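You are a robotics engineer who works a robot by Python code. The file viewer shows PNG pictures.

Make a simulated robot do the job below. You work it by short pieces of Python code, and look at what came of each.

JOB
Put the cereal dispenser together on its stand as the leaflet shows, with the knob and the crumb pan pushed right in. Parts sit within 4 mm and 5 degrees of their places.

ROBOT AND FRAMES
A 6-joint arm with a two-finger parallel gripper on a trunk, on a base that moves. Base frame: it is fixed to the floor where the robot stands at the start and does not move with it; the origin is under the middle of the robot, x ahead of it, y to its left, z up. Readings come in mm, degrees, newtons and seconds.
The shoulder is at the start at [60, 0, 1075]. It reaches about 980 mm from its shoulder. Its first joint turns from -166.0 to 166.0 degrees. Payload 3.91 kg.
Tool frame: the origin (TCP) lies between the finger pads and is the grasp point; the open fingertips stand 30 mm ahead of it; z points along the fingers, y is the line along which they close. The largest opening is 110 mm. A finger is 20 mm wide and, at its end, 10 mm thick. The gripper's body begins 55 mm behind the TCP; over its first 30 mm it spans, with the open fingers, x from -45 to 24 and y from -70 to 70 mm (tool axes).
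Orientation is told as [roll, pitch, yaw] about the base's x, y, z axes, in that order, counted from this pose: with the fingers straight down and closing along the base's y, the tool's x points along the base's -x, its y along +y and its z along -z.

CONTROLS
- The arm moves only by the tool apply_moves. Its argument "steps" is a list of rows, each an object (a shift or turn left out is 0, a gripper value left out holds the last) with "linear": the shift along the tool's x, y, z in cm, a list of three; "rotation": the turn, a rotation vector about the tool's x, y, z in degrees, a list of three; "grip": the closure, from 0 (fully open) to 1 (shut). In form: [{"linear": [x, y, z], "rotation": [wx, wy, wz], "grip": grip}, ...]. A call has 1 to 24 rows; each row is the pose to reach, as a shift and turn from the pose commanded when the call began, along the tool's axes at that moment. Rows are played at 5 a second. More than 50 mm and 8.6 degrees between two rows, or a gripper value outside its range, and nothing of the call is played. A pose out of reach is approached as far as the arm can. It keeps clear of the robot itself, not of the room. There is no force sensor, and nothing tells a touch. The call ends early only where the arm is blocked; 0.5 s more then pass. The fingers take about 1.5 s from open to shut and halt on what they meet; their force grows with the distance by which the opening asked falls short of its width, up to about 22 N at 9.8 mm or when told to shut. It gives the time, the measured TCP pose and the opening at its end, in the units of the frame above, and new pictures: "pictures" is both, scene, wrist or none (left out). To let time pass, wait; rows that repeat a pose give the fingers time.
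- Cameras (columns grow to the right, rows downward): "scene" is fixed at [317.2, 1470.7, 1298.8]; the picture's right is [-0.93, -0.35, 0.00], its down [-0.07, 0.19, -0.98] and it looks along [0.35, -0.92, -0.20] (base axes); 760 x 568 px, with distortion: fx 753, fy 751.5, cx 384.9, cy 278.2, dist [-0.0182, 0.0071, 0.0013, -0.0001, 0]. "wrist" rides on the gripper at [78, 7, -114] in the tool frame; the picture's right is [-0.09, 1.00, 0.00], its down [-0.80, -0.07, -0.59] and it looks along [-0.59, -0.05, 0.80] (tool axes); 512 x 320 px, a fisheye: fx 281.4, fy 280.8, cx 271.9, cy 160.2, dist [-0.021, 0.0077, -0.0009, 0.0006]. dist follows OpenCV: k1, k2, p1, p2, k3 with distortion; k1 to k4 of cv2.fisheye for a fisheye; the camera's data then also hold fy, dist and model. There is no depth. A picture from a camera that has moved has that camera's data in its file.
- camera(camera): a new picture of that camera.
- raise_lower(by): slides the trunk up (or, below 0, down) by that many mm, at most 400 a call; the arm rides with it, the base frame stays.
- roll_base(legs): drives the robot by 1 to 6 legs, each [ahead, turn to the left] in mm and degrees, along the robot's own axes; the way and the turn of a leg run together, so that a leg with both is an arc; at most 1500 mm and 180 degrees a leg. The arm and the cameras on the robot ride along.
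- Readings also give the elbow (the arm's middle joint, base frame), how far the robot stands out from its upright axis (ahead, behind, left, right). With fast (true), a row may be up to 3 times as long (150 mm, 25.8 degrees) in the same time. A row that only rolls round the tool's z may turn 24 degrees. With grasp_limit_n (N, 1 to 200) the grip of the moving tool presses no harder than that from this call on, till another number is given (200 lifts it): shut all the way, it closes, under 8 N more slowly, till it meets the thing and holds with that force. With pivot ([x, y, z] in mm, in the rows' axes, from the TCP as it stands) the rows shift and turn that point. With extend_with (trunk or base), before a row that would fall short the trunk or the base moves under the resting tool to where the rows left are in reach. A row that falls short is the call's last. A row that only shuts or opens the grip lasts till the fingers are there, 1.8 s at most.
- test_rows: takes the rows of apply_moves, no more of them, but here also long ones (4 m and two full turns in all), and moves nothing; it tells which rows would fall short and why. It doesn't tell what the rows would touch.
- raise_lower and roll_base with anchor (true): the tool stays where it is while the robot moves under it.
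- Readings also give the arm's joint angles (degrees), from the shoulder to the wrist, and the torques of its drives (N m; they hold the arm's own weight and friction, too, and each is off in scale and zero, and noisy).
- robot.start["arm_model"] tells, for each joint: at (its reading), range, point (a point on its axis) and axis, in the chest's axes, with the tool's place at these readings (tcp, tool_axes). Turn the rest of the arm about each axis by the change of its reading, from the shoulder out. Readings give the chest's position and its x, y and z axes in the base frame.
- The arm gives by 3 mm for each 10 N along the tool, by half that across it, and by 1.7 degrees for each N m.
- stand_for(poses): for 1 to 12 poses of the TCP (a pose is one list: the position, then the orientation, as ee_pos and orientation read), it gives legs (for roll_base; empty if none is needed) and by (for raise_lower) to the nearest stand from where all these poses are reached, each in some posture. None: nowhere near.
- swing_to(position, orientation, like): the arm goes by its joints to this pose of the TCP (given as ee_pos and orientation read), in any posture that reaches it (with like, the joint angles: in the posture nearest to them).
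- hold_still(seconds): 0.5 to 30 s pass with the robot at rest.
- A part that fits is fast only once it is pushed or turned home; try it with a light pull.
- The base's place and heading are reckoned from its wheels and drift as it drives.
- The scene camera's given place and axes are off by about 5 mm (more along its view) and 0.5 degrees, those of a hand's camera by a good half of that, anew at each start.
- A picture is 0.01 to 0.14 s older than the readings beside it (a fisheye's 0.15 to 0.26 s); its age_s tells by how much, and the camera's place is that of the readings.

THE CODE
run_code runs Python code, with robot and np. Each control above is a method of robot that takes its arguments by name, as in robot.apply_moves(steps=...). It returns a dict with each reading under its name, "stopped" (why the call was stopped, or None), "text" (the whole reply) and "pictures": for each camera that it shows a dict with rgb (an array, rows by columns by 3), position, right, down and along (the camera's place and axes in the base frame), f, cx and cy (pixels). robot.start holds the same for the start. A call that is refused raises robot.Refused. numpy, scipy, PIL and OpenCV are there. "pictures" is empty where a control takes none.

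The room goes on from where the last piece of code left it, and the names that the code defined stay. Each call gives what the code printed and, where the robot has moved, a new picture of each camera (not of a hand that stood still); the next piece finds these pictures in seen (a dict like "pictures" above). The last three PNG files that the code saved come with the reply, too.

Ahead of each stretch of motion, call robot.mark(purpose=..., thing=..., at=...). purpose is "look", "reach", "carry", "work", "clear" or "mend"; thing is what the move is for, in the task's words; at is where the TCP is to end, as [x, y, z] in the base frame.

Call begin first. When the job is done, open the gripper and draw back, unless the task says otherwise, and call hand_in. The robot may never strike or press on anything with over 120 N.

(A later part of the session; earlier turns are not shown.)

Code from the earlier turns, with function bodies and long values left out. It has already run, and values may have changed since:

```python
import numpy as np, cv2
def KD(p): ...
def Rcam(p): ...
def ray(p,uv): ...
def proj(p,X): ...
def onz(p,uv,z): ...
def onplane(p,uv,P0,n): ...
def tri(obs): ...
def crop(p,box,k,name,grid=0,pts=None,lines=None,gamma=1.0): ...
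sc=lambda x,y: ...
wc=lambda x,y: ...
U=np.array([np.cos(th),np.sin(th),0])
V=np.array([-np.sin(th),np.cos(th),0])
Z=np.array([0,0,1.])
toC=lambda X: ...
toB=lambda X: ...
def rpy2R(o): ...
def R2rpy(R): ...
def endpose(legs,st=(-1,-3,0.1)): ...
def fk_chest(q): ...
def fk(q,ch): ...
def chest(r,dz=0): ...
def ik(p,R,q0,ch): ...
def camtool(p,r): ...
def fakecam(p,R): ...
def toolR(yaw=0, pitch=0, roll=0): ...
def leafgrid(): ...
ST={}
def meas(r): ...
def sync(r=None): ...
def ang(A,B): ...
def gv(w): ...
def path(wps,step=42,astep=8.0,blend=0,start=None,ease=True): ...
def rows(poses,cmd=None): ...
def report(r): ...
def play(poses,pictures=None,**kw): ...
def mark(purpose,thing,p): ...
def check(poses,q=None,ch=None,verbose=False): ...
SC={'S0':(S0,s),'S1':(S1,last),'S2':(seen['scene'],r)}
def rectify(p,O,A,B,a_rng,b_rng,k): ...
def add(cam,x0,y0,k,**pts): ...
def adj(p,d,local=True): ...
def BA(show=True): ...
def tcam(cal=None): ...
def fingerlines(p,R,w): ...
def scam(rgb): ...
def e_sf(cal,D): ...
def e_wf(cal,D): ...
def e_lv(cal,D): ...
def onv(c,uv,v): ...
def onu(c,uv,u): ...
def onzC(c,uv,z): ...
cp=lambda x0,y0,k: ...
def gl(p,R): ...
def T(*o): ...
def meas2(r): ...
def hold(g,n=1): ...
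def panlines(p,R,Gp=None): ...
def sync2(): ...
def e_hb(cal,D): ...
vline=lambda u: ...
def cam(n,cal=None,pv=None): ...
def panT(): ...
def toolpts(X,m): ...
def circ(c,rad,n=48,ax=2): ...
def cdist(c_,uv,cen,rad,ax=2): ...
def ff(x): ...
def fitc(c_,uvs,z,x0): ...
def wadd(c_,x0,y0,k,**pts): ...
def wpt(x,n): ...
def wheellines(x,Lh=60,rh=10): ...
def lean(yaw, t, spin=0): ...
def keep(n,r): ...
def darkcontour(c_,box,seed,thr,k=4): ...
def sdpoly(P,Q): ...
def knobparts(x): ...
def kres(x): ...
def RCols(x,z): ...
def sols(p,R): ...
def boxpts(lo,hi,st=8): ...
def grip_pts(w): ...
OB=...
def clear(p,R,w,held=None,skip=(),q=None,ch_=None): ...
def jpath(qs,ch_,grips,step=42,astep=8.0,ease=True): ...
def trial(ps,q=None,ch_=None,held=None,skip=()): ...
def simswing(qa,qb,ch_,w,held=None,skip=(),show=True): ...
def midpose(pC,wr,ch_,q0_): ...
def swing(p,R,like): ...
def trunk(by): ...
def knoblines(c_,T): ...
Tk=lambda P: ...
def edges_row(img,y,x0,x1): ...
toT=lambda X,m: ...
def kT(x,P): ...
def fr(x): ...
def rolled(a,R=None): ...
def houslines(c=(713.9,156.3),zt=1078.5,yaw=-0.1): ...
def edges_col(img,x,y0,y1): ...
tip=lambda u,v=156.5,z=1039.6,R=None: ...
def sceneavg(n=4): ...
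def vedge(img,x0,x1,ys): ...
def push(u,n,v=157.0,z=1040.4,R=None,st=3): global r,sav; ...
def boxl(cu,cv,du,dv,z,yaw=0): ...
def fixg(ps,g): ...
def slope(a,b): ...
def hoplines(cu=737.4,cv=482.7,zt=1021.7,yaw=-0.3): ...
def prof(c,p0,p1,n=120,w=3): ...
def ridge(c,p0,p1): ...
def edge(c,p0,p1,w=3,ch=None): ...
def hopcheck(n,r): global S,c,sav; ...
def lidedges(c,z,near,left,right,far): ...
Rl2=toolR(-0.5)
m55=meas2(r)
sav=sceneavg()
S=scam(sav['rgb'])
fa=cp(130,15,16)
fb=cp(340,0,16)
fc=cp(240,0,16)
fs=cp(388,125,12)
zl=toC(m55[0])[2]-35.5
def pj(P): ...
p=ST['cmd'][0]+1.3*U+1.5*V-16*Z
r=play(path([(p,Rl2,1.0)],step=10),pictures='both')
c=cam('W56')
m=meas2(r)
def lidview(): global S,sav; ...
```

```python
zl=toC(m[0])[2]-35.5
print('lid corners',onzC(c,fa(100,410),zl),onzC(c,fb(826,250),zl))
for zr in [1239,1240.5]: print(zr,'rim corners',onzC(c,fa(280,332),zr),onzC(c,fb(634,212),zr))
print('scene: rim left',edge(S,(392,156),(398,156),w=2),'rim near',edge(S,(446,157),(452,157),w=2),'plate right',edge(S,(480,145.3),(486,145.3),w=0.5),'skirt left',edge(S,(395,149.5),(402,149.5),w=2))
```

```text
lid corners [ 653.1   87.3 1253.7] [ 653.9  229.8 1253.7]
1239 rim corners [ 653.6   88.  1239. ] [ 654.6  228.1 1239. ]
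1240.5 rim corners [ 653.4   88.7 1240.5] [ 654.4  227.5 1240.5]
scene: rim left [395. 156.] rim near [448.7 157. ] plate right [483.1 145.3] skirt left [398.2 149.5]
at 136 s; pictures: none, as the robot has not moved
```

```python
p=ST['cmd'][0]-0.2*U-0.3*V-7*Z
r=play(path([(p,Rl2,1.0,3.6)],ease=False),pictures='both'); keep('57',r); c=cam('W57'); m=meas2(r); print(toC(m[0]))
lidview()
print('scene: rim left',edge(S,(392,157),(398,157),w=1),'housing rear edge',vedge(sav['rgb'],458,466,[242,245,262]).tolist())
```

```text
t 136.5 stopped None tcpC [ 716.   158.  1282.4] err [ 1.4 -1.7 -0.6] rerr [0.0, 0.1, 0.2] w 28.7 q [18.9, 16.9, 0.0, 64.9, 0.0, 98.3, -20.1] tq [0.33, -16.49, -0.02, -8.5, 0.0, -0.05, -0.12]
[ 715.   157.4 1282.4]
scene: rim left [394.5 157. ] housing rear edge [461.1, 461.1, 461.12]
at 137 s; pictures: scene, wrist, a.png, b.png
```

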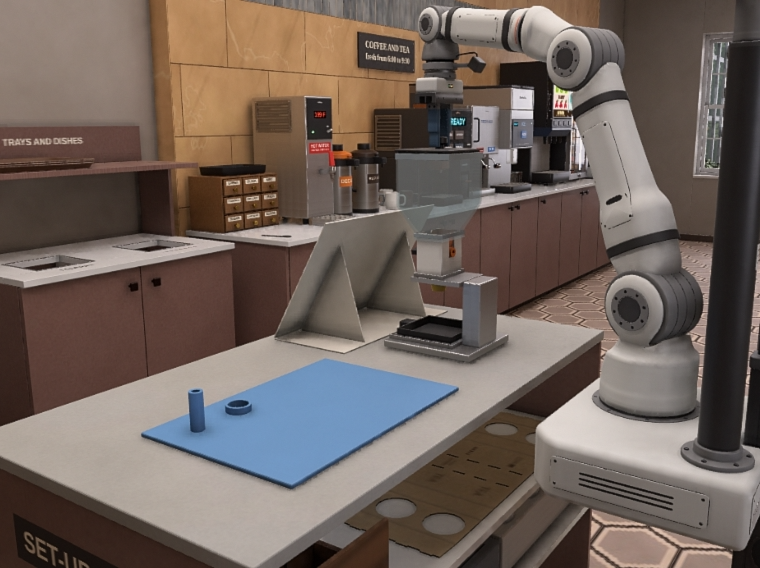

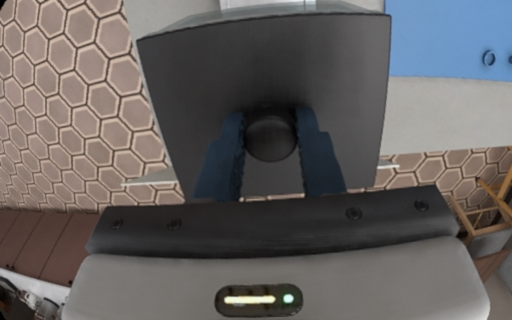

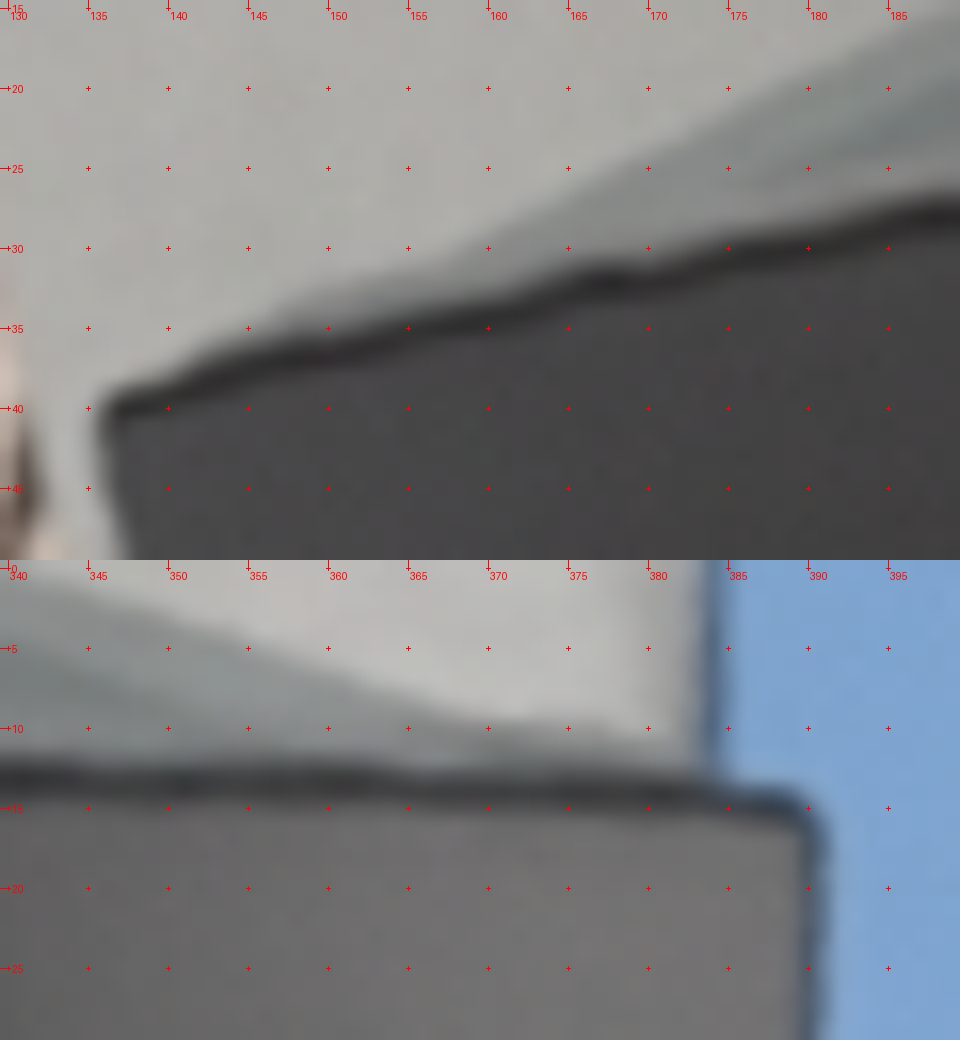

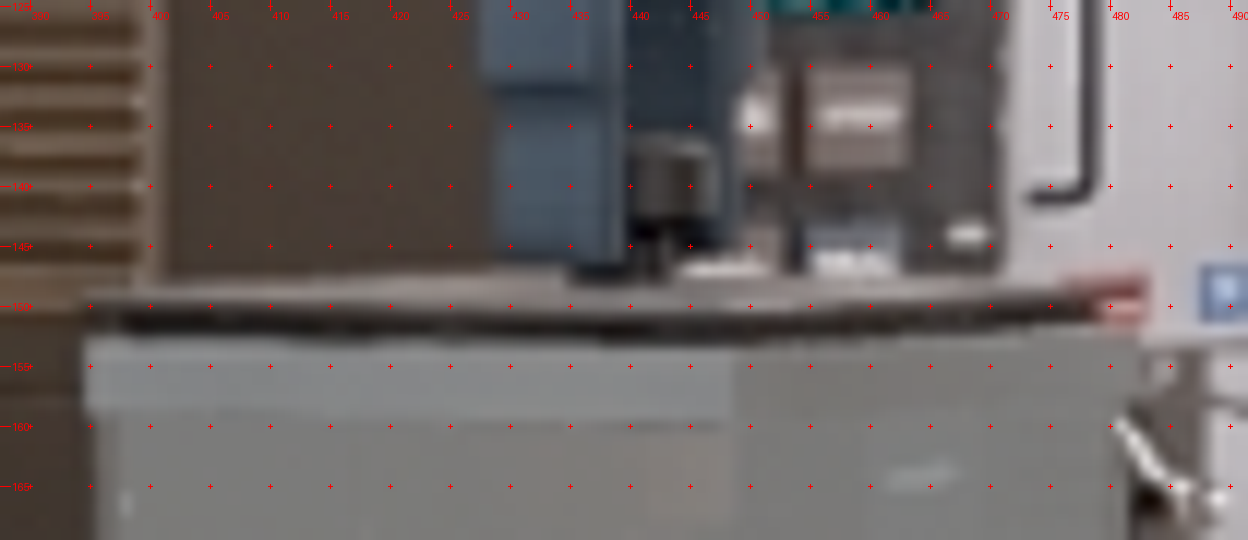

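```python
p=ST['cmd'][0]-0.9*U-5*Z
r=play([(p,Rl2,1.0)],pictures='both'); keep('58',r); c=cam('W58'); m=meas2(r); print(toC(m[0]))
lidview()
print('scene: rim left',edge(S,(392,157),(398,157),w=1),'housing rear edge',vedge(sav['rgb'],458,466,[242,245,262]).tolist())
```

```text
t 137.1 stopped None tcpC [ 713.5  158.6 1278.4] err [-0.2 -1.1  0.4] rerr [0.0, 0.1, 0.2] w 28.7 q [18.8, 16.6, 0.0, 66.0, 0.0, 97.6, -19.9] tq [0.53, -14.17, -0.11, -7.1, 0.3, 0.11, -0.11]
[ 713.7  158.3 1278.4]
scene: rim left [395. 157.] housing rear edge [460.92, 461.24, 461.12]
at 137 s; pictures: scene, wrist, a.png, b.png
```

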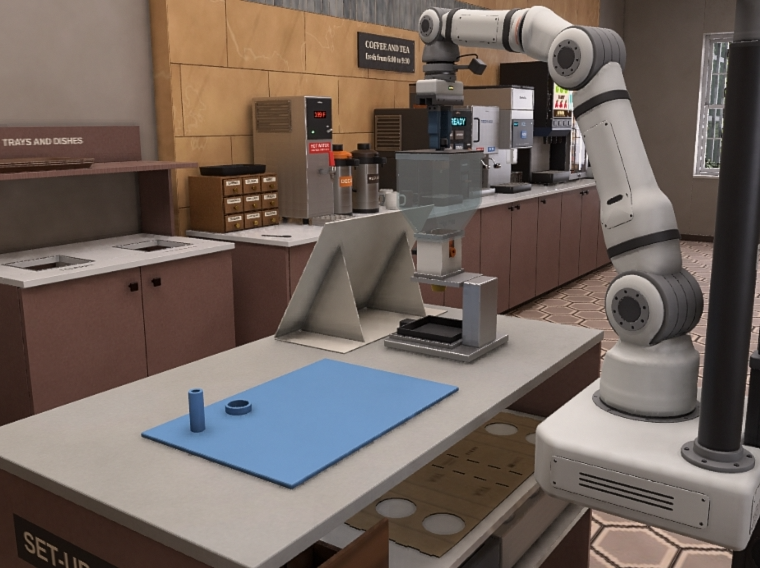

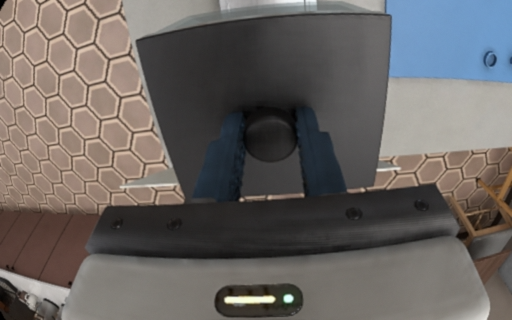

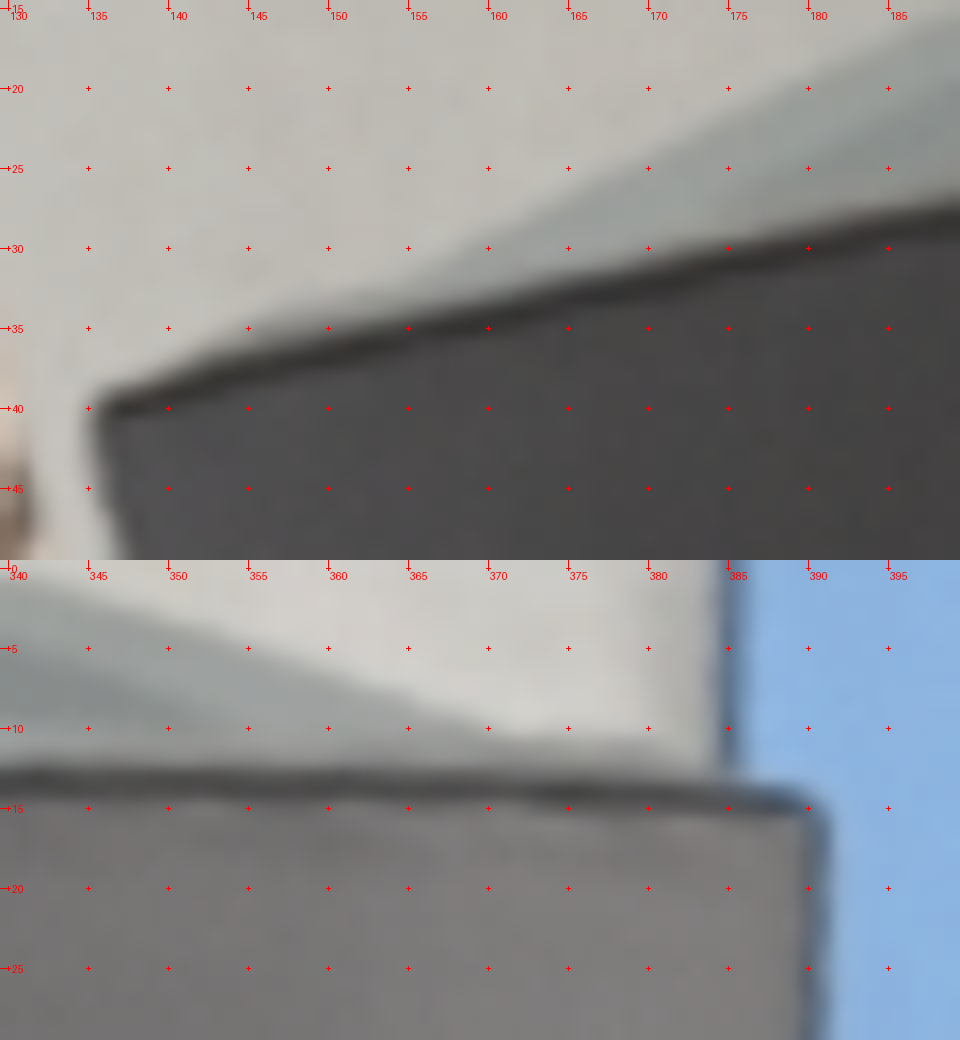

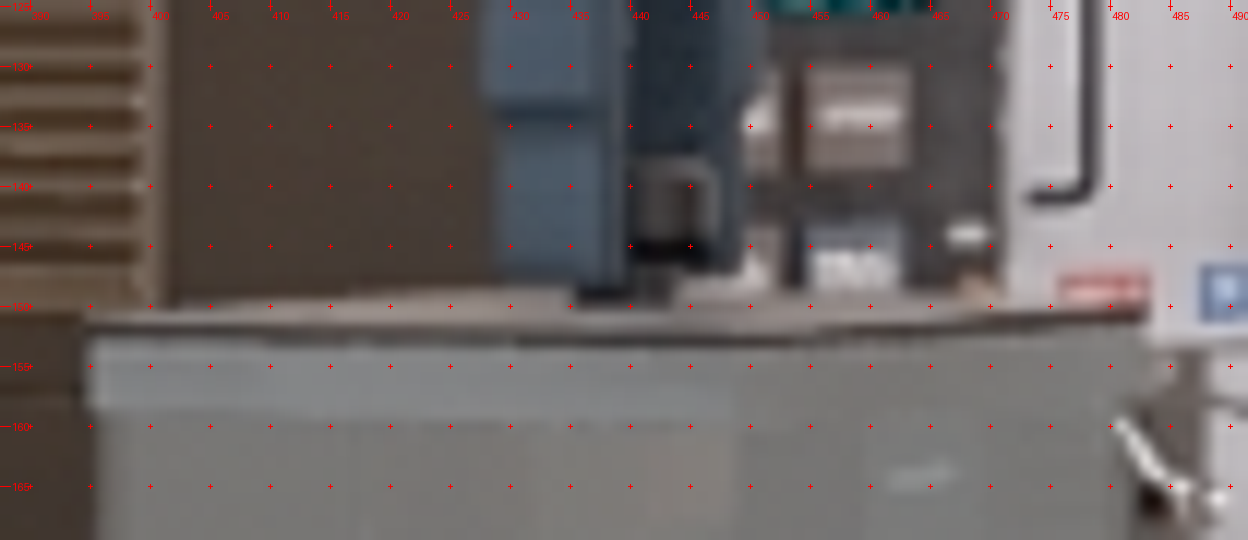

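```python
rl=ST['last']; q_now=np.array(rl['joint angles']); ch=chest(rl)
OB['lid']=([698,142,1240],[730,174,1269])
p0=ST['cmd'][0]+0.8*Z
pe=toB([540,250,1340])
ps=[(p0,Rl2,gv(56))]
ST_g=ST['grip']; ST['grip']=gv(56)
ps+=path([(toB([712,160,1335]),Rl2,gv(70)),(pe,Rl2,0.0)],blend=35,step=36,start=(p0,Rl2))
ST['grip']=ST_g
for p,R_,g in ps: print(toC(p),round(g,2))
trial(ps)
mark('clear','lid',pe)
r=play(ps,pictures='both'); keep('59',r); c=cam('W59')
sav=sceneavg(); S=scam(sav['rgb'])
crop(sav,(375,125,515,370),4,'a.png',gamma=0.75)
crop(sav,(385,215,505,365),7,'b.png',gamma=0.7,grid=10)
crop(c,(130,20,400,205),4,'c.png',gamma=0.8)
```

```text
[ 713.7  159.7 1278.8] 0.49
[ 713.2  159.8 1296.7] 0.45
[ 705.9  163.3 1326.8] 0.37
[ 682.6  175.4 1335.8] 0.3
[ 650.9  192.  1336.8] 0.23
[ 619.2  208.6 1337.7] 0.17
[ 587.5  225.1 1338.6] 0.1
[ 555.8  241.7 1339.5] 0.03
[ 540.  250. 1340.] 0.0
rows 9 jump 7.5 err 0.0 min j6 97 max j7 20 clear ('hopper', 4.8) end [ 14.3 -10.2   0.   87.4  -0.  102.9 -15.2]
t 139.8 stopped None tcpC [ 540.   249.6 1338.6] err [-0.  -0.4 -1.4] rerr [-0.1, -0.3, 0.1] w 109.7 q [14.4, -10.7, 0.0, 88.1, 0.0, 102.2, -15.4] tq [0.85, -5.52, -0.2, -8.09, 0.19, 0.12, -0.13]
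at 140 s; pictures: scene, wrist, a.png, b.png, c.png
```

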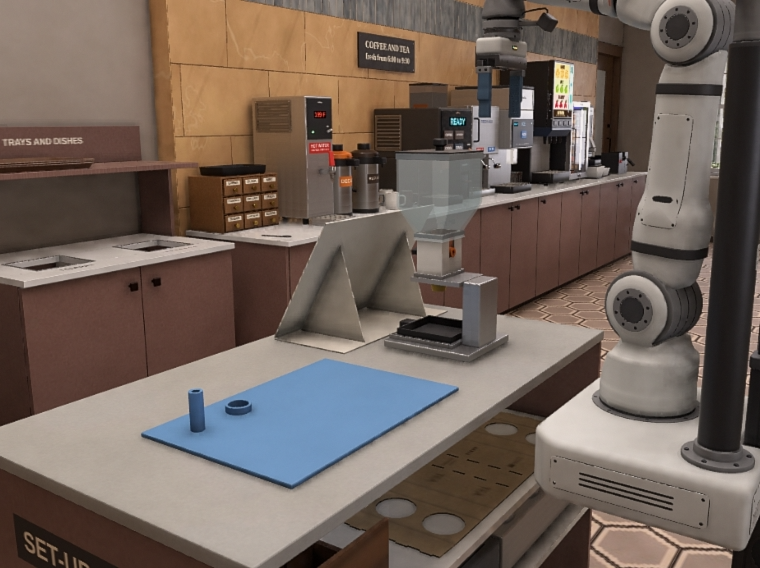

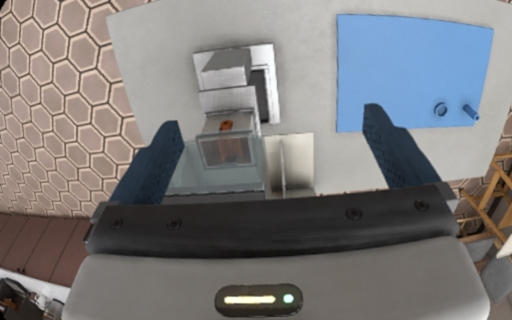

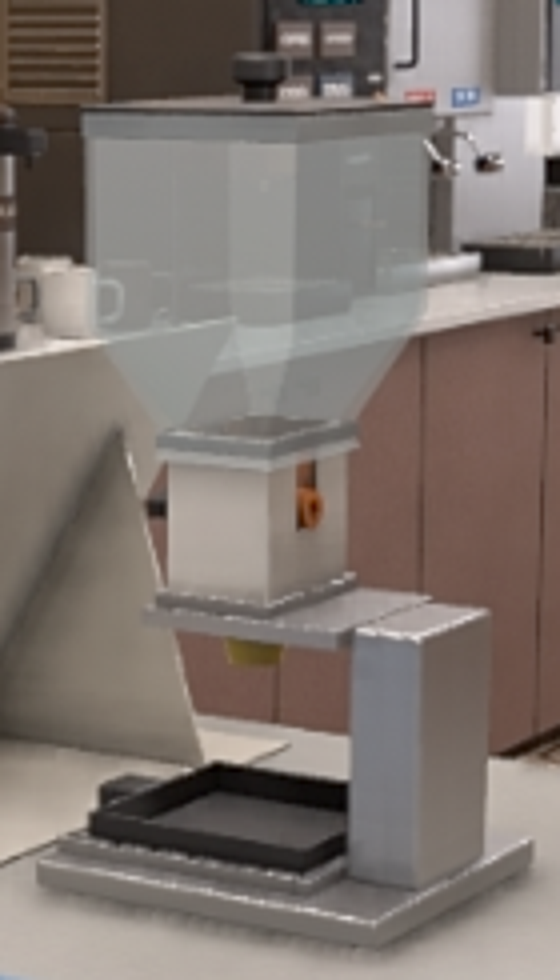

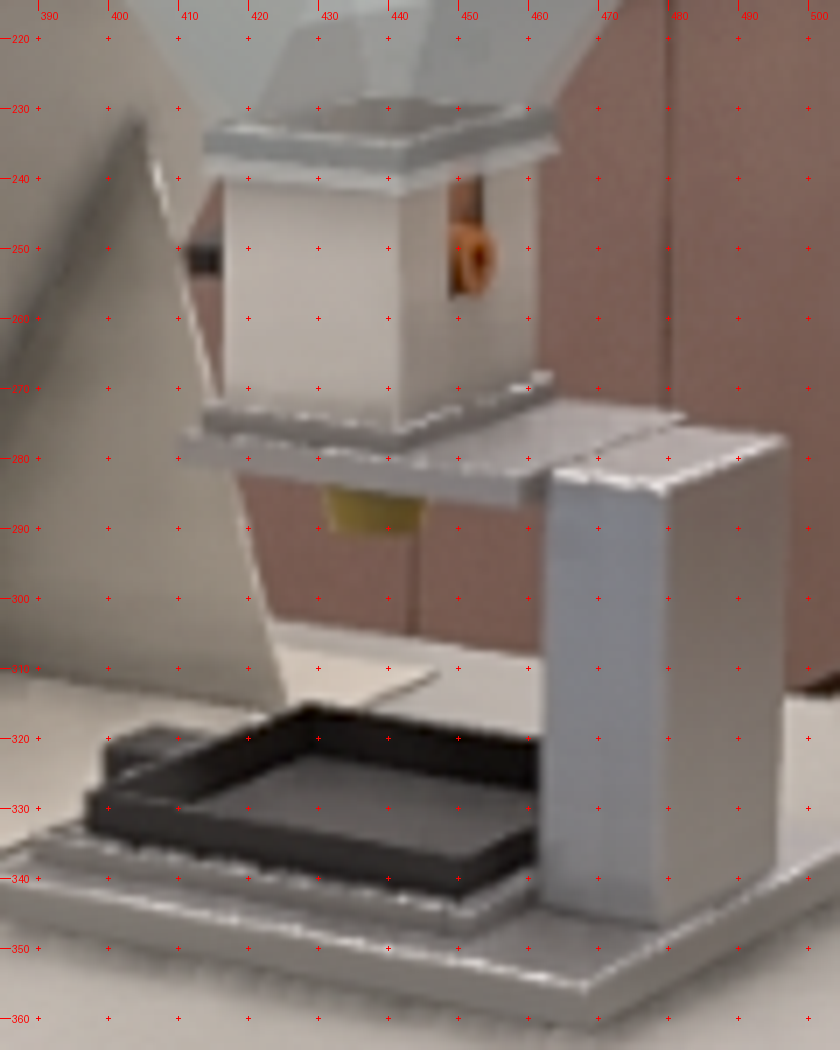

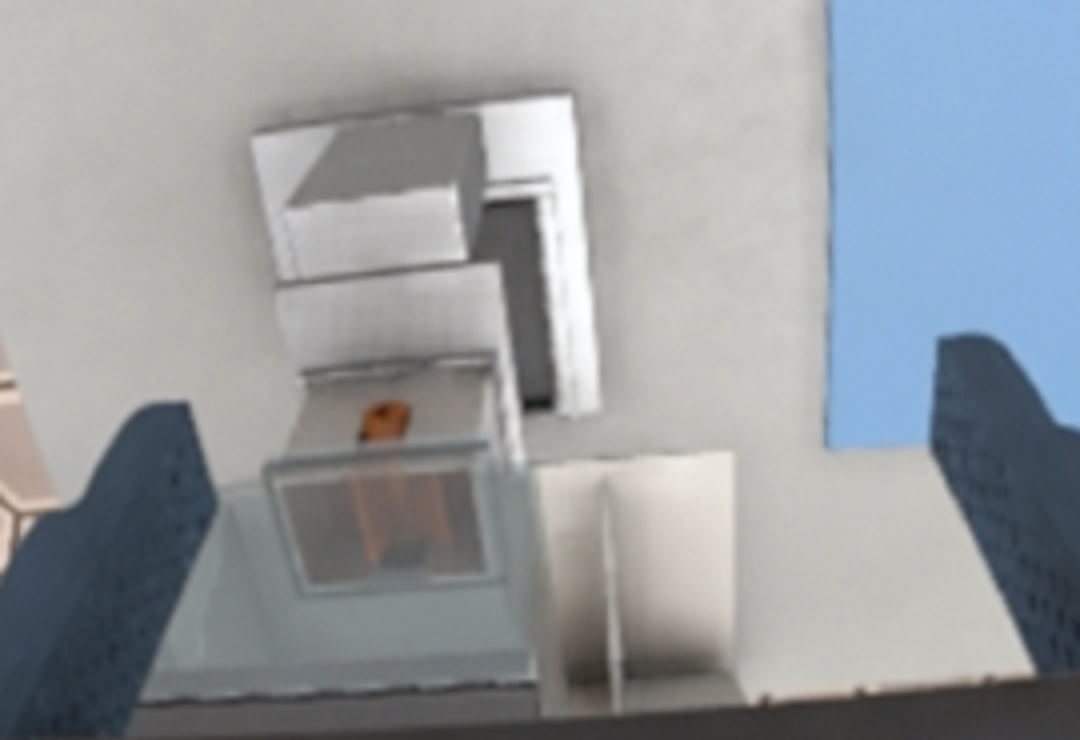

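```python
crop(cam('W46'),(330,18,378,70),18,'a.png',gamma=0.45,grid=10)
print(list(SC.keys())[-32:])
from PIL import Image
ims=[]
for n in [k for k in SC if k[1:].isdigit() and 27<=int(k[1:])<=34]:
    p,rr=SC[n]; m=meas2(rr); uv=proj(cam('S'),m[0])[0]; x,y=int(uv[0]),int(uv[1])
    a=p['rgb'][y-15:y+35,x-25:x+55]; ims.append(np.array(Image.fromarray((255*(a/255.)**0.6).astype('uint8')).resize((560,350),Image.BICUBIC))); print(n,toC(m[0]))
while len(ims)%2: ims.append(ims[-1]*0)
Image.fromarray(np.vstack([np.hstack(ims[i:i+2]) for i in range(0,len(ims),2)])).save('b.png')
crop(c,(235,55,290,130),14,'c.png',gamma=0.8,grid=10)
```

```text
['S28', 'S29', 'S30', 'S31', 'S32', 'S33', 'S34', 'S35', 'S36', 'S37', 'S38', 'S39', 'S40', 'S41', 'S42', 'S43', 'S44', 'S45', 'S46', 'S47', 'S48', 'S49', 'S50', 'S51', 'S52', 'S53', 'S54', 'S55', 'S56', 'S57', 'S58', 'S59']
S27 [ 715.4  161.  1061.4]
S28 [ 714.3  162.8 1141.2]
S29 [700.6 769.6 930.9]
S30 [758.6 772.  929.4]
S31 [ 757.   766.2 1061.9]
S32 [ 821.1  250.  1135. ]
S33 [ 832.6  162.2 1061. ]
S34 [ 817.5  159.8 1061.5]
at 140 s; pictures: a.png, b.png, c.png
```

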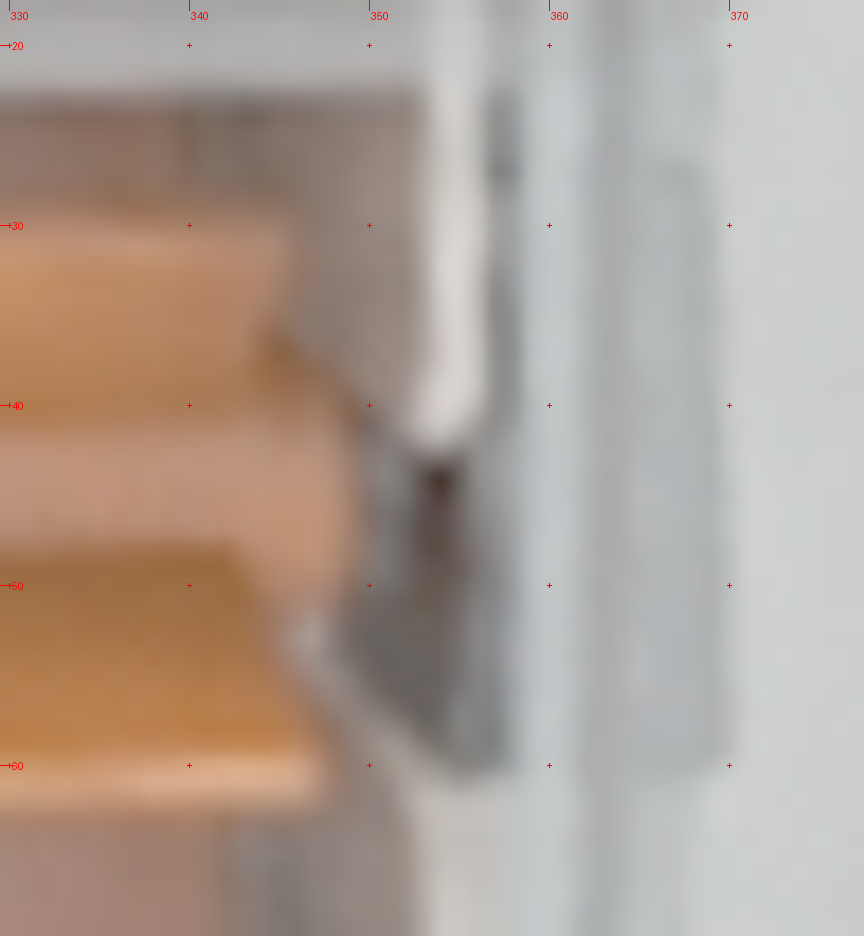

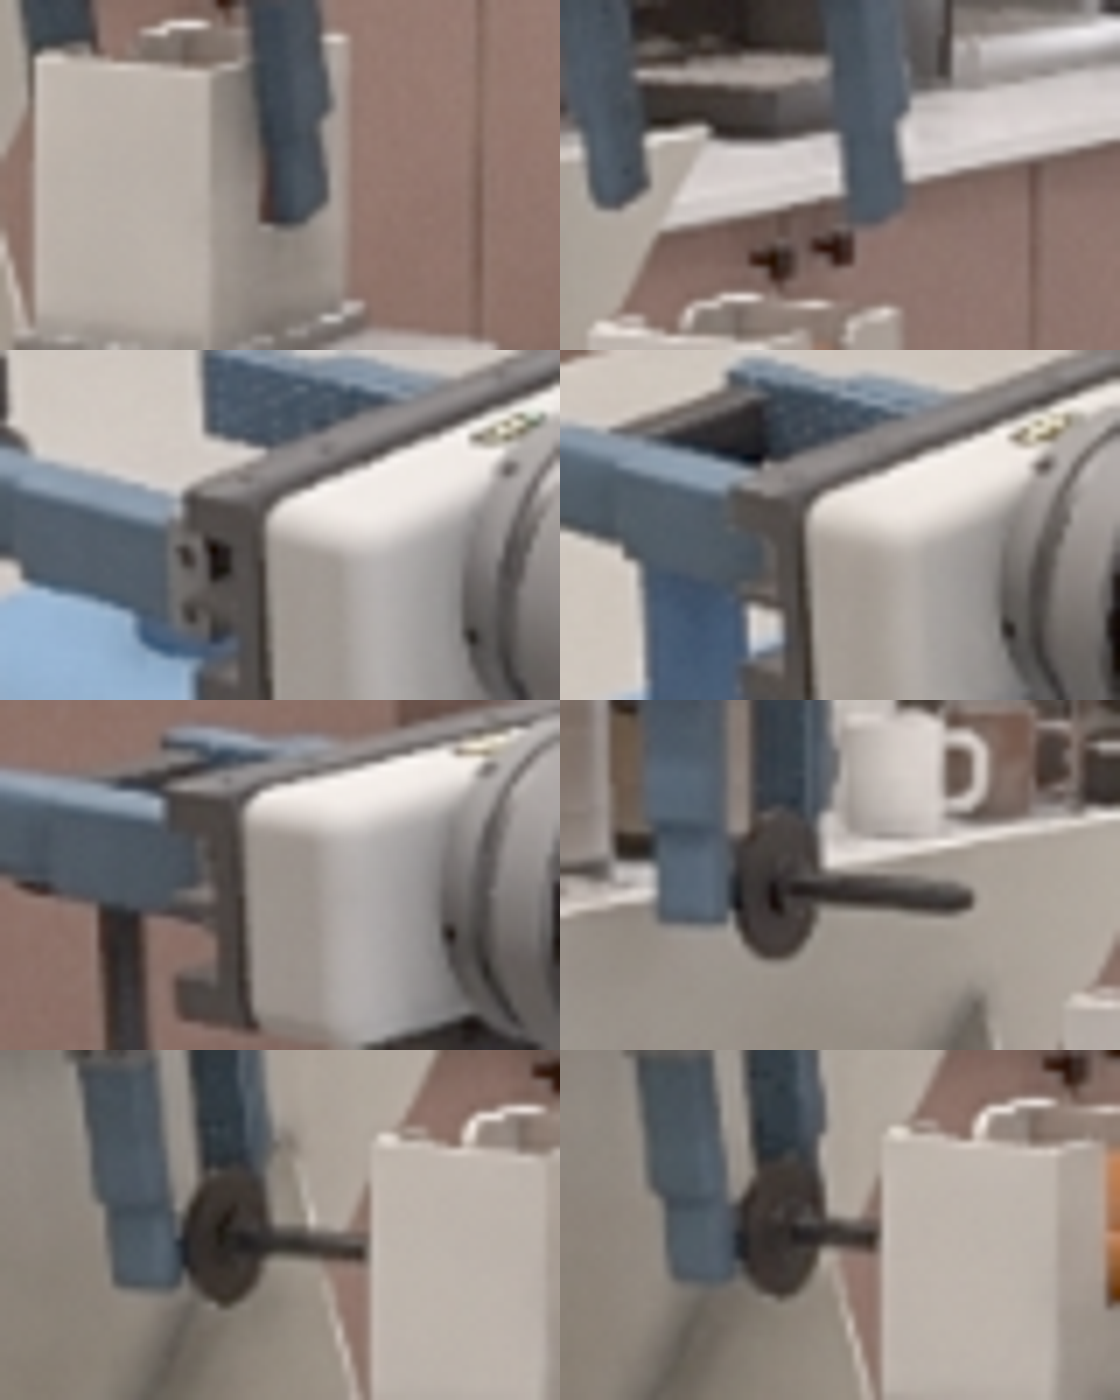

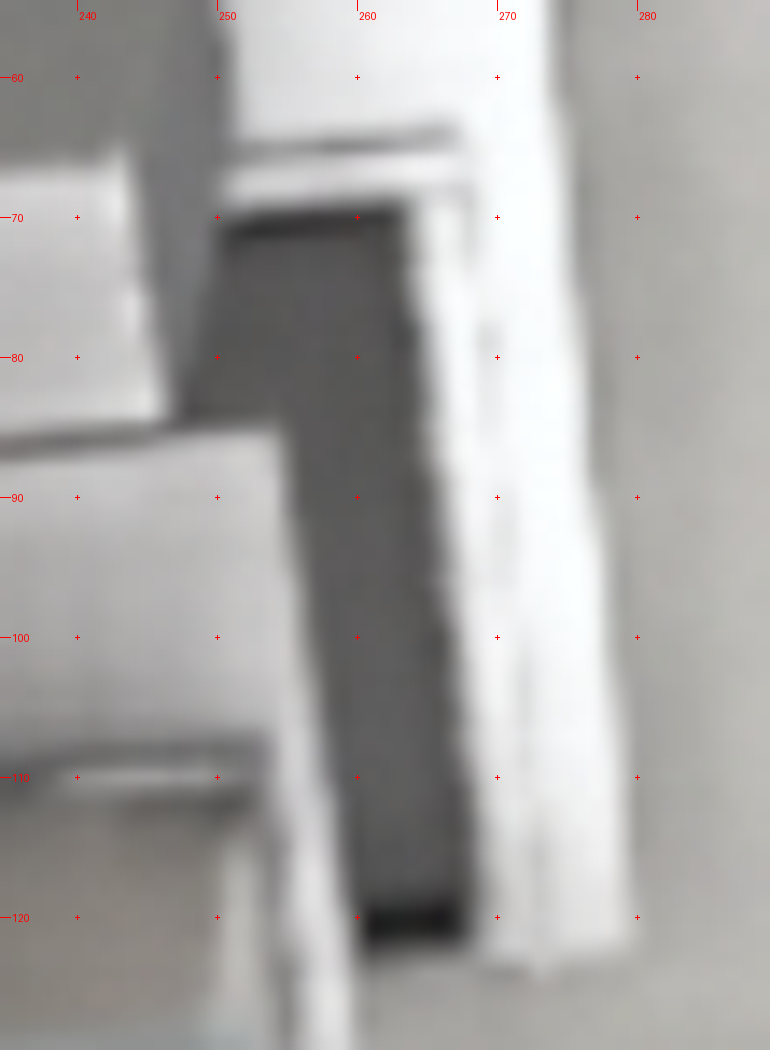

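Request:
hand_in()

```text
Handed in.
```

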